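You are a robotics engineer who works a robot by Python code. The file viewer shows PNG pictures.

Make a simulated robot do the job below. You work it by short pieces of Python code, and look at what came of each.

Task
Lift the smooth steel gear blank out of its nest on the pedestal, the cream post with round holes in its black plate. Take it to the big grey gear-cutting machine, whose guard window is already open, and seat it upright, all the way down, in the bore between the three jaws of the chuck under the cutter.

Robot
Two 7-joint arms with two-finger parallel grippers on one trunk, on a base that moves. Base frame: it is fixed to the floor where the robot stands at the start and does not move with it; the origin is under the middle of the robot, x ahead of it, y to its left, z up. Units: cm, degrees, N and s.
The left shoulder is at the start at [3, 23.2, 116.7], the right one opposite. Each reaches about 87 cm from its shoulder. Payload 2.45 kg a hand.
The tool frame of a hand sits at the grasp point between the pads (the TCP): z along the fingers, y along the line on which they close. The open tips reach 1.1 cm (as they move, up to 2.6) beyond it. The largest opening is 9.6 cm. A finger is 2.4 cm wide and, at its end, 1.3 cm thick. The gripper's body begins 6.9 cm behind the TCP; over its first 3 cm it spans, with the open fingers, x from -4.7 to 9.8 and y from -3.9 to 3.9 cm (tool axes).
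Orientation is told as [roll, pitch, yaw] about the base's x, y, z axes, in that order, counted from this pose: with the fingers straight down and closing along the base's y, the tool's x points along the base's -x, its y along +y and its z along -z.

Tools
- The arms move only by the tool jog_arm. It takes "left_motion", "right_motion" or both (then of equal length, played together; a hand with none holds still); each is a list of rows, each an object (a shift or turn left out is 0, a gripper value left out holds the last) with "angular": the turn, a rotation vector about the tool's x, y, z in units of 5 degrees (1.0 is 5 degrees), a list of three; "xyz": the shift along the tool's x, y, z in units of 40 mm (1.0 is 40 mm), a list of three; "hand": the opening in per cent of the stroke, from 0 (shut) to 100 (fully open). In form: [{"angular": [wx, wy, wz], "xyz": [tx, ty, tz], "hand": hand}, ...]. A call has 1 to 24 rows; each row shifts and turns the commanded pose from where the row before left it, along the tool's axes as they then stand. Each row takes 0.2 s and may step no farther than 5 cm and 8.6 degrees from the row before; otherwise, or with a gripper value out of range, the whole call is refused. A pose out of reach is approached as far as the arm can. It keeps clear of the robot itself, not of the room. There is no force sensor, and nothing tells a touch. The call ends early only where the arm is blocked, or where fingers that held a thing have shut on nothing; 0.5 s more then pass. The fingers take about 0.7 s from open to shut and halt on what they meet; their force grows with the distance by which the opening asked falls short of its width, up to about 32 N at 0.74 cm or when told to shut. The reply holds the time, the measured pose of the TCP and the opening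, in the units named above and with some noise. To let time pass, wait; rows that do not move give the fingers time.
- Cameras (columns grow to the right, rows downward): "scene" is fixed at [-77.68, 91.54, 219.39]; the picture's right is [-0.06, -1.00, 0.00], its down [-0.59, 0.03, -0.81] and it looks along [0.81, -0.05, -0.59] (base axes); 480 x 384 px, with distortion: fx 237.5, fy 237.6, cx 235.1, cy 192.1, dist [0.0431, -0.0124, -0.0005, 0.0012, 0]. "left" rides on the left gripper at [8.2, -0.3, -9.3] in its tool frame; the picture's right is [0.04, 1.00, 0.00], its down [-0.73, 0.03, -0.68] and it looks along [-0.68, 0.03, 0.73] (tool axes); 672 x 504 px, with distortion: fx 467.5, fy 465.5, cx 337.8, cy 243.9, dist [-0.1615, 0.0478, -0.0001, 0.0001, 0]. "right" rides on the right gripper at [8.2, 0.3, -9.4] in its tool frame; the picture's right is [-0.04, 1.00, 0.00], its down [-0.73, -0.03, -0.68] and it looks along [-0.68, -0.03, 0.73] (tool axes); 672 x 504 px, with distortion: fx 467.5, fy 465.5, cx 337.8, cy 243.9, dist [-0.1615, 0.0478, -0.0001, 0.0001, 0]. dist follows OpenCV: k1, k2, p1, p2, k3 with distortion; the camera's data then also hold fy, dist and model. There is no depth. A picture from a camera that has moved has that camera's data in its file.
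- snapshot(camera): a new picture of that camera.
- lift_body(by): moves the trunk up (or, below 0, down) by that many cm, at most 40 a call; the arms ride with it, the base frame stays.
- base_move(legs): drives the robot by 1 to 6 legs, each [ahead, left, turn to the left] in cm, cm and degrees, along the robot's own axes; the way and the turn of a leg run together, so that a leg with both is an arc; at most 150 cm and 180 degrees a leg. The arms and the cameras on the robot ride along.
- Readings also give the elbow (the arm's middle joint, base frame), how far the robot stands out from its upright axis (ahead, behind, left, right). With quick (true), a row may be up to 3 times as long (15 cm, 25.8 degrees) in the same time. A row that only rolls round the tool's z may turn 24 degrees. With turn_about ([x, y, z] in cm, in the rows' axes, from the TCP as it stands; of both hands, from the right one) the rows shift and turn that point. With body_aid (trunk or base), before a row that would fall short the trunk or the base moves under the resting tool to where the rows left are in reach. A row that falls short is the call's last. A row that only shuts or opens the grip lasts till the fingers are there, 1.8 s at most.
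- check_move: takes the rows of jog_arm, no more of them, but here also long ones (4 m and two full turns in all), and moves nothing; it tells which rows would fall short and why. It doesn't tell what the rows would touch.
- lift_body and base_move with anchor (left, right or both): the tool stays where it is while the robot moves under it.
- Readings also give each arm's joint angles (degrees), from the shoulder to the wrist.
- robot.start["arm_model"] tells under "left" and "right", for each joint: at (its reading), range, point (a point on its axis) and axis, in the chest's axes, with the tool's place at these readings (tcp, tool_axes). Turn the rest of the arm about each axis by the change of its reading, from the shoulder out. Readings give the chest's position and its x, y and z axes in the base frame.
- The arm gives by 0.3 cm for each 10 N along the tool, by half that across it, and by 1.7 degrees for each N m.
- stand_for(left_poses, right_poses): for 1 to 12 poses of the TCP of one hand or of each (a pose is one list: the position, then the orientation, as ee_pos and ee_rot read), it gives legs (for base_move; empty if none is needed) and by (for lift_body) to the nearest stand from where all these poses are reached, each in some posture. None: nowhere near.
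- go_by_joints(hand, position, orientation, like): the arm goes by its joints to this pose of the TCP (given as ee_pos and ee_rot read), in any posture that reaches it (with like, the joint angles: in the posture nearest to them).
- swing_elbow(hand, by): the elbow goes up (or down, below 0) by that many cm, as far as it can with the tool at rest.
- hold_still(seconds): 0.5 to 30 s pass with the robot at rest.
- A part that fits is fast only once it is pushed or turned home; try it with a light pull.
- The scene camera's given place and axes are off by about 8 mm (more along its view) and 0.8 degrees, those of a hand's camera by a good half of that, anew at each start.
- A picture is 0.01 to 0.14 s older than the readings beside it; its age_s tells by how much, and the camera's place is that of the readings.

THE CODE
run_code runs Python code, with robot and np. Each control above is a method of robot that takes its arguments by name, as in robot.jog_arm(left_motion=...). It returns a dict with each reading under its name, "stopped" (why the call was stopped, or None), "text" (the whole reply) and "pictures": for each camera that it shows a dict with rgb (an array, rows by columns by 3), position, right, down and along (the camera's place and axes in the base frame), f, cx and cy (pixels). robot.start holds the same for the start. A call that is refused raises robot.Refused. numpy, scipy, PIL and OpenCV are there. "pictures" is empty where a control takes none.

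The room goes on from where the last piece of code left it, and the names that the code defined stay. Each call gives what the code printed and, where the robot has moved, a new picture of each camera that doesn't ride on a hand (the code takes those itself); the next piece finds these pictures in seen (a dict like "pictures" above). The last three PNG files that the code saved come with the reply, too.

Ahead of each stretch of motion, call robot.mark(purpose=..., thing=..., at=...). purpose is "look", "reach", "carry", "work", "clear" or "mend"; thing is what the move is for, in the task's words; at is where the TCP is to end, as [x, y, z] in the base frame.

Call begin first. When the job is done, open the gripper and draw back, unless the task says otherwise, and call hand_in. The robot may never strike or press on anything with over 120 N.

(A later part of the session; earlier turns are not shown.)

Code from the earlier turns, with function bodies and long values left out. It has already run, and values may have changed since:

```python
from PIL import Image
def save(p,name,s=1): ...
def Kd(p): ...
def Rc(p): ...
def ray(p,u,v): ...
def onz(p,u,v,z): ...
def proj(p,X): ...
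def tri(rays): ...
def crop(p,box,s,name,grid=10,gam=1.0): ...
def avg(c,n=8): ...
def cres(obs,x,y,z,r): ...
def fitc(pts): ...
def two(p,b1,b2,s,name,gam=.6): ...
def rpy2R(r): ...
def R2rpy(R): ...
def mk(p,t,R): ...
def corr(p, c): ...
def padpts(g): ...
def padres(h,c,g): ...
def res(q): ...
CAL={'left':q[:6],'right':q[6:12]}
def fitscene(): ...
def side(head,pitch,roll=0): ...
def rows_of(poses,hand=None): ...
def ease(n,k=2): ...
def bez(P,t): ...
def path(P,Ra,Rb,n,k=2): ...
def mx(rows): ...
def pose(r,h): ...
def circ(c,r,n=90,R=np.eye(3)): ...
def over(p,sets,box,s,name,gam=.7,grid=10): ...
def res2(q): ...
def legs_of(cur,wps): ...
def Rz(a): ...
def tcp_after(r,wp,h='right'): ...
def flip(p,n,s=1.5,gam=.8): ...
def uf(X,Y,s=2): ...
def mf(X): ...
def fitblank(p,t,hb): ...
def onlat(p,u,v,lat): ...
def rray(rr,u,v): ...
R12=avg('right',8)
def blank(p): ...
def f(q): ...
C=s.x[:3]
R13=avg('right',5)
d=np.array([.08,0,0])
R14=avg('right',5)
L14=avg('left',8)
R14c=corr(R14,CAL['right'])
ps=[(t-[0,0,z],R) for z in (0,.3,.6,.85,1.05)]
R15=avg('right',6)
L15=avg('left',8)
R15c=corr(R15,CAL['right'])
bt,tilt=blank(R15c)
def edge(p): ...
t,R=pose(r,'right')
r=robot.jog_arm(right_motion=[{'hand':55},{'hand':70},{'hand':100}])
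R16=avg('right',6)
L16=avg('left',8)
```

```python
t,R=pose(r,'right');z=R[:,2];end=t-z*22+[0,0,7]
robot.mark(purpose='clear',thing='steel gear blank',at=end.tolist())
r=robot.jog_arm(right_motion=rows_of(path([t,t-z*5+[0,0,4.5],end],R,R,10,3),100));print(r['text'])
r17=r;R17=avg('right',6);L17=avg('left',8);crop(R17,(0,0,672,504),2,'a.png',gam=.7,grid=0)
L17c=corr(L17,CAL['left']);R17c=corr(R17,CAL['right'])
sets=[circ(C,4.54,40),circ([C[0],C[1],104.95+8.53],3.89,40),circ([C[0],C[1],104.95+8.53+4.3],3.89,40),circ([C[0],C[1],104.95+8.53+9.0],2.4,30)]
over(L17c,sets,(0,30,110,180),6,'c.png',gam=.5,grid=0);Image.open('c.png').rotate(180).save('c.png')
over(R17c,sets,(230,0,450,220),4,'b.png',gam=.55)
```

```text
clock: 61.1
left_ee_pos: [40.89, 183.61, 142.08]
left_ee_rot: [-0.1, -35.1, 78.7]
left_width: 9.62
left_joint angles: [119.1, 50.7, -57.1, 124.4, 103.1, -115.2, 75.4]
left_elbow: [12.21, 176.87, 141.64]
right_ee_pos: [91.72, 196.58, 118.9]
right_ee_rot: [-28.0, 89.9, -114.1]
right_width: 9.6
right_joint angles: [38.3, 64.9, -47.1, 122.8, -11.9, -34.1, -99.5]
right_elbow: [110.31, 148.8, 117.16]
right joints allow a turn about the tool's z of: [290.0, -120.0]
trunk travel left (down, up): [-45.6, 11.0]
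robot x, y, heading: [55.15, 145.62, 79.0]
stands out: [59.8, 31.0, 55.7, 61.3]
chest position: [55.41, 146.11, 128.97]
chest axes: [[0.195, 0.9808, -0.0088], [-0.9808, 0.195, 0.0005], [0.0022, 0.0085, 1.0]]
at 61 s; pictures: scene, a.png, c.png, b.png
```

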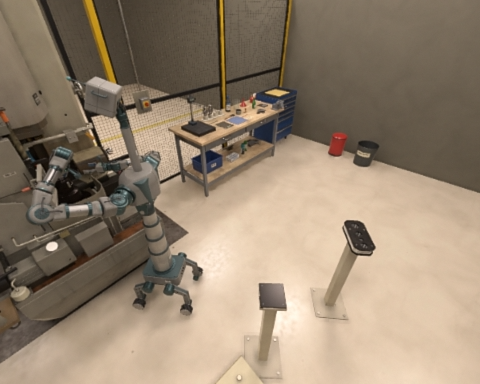

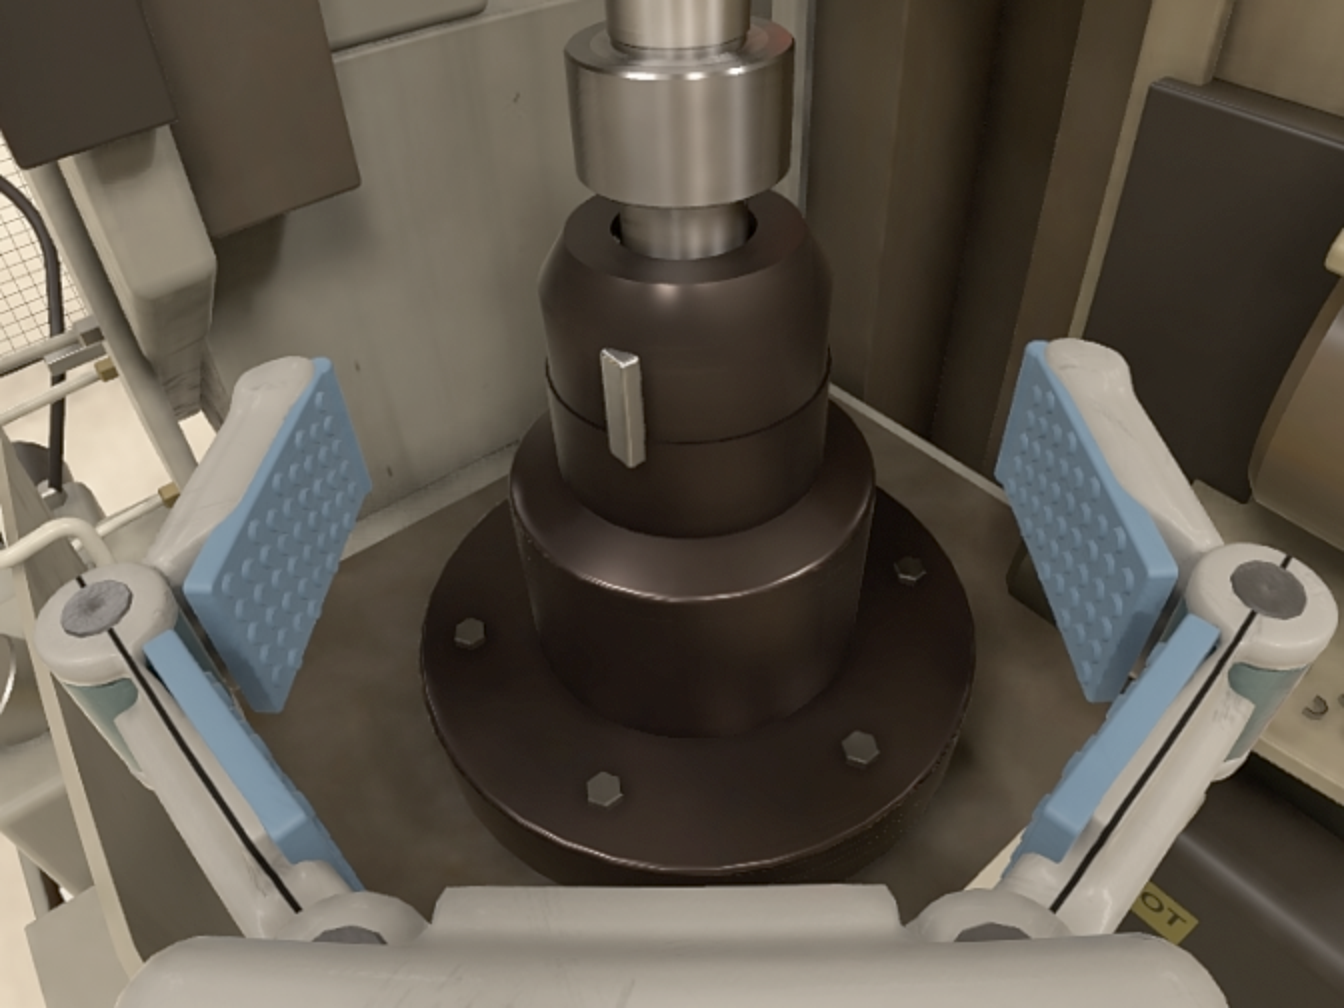

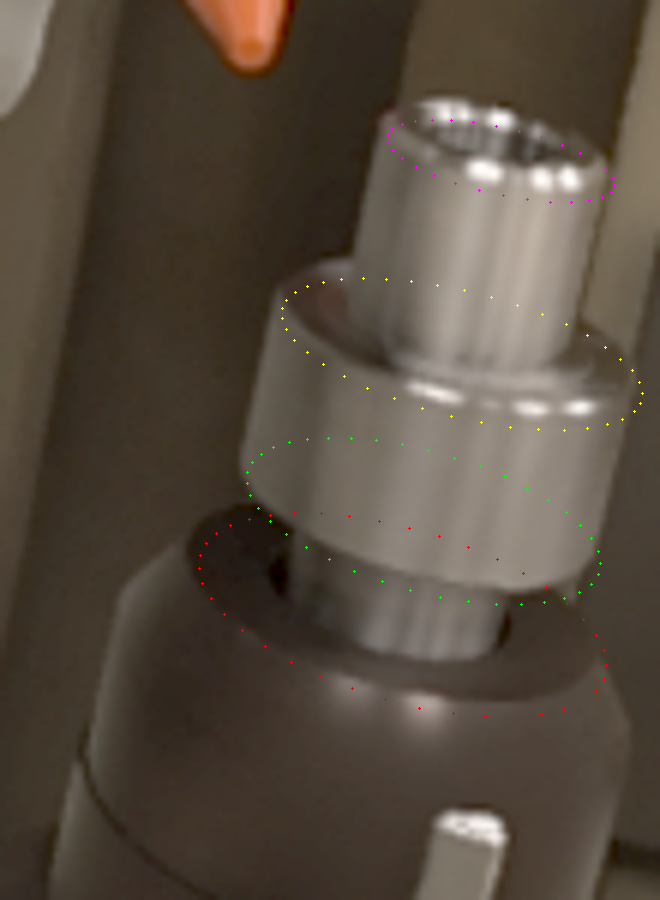

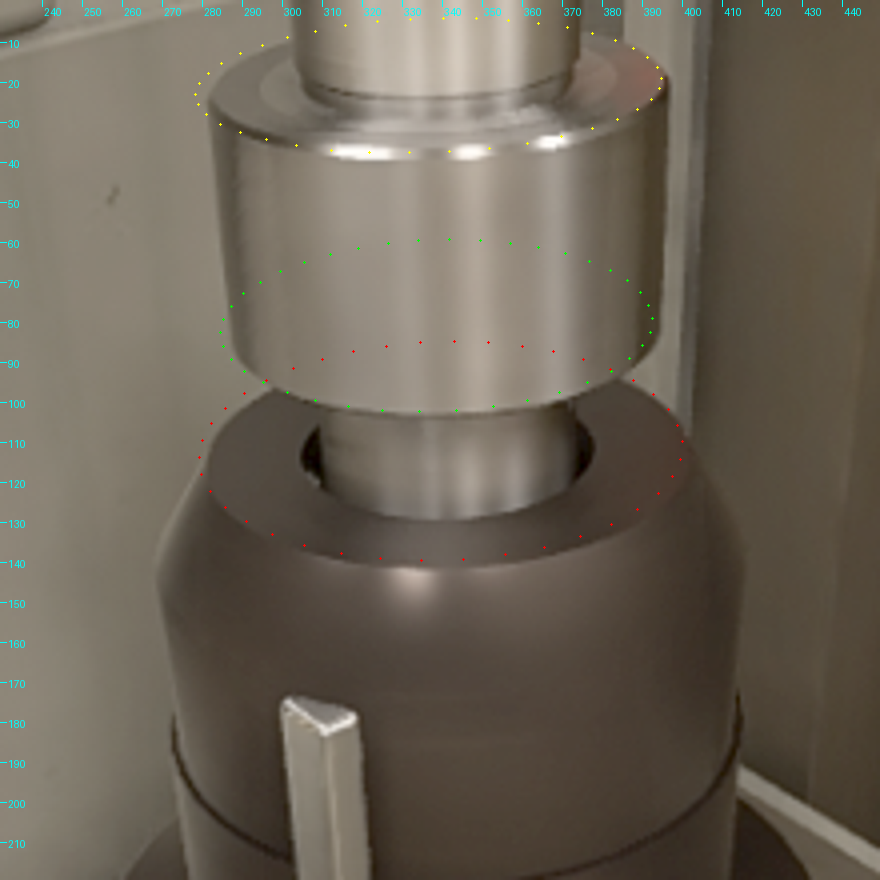

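Request:
hand_in()

```text
Handed in.
```

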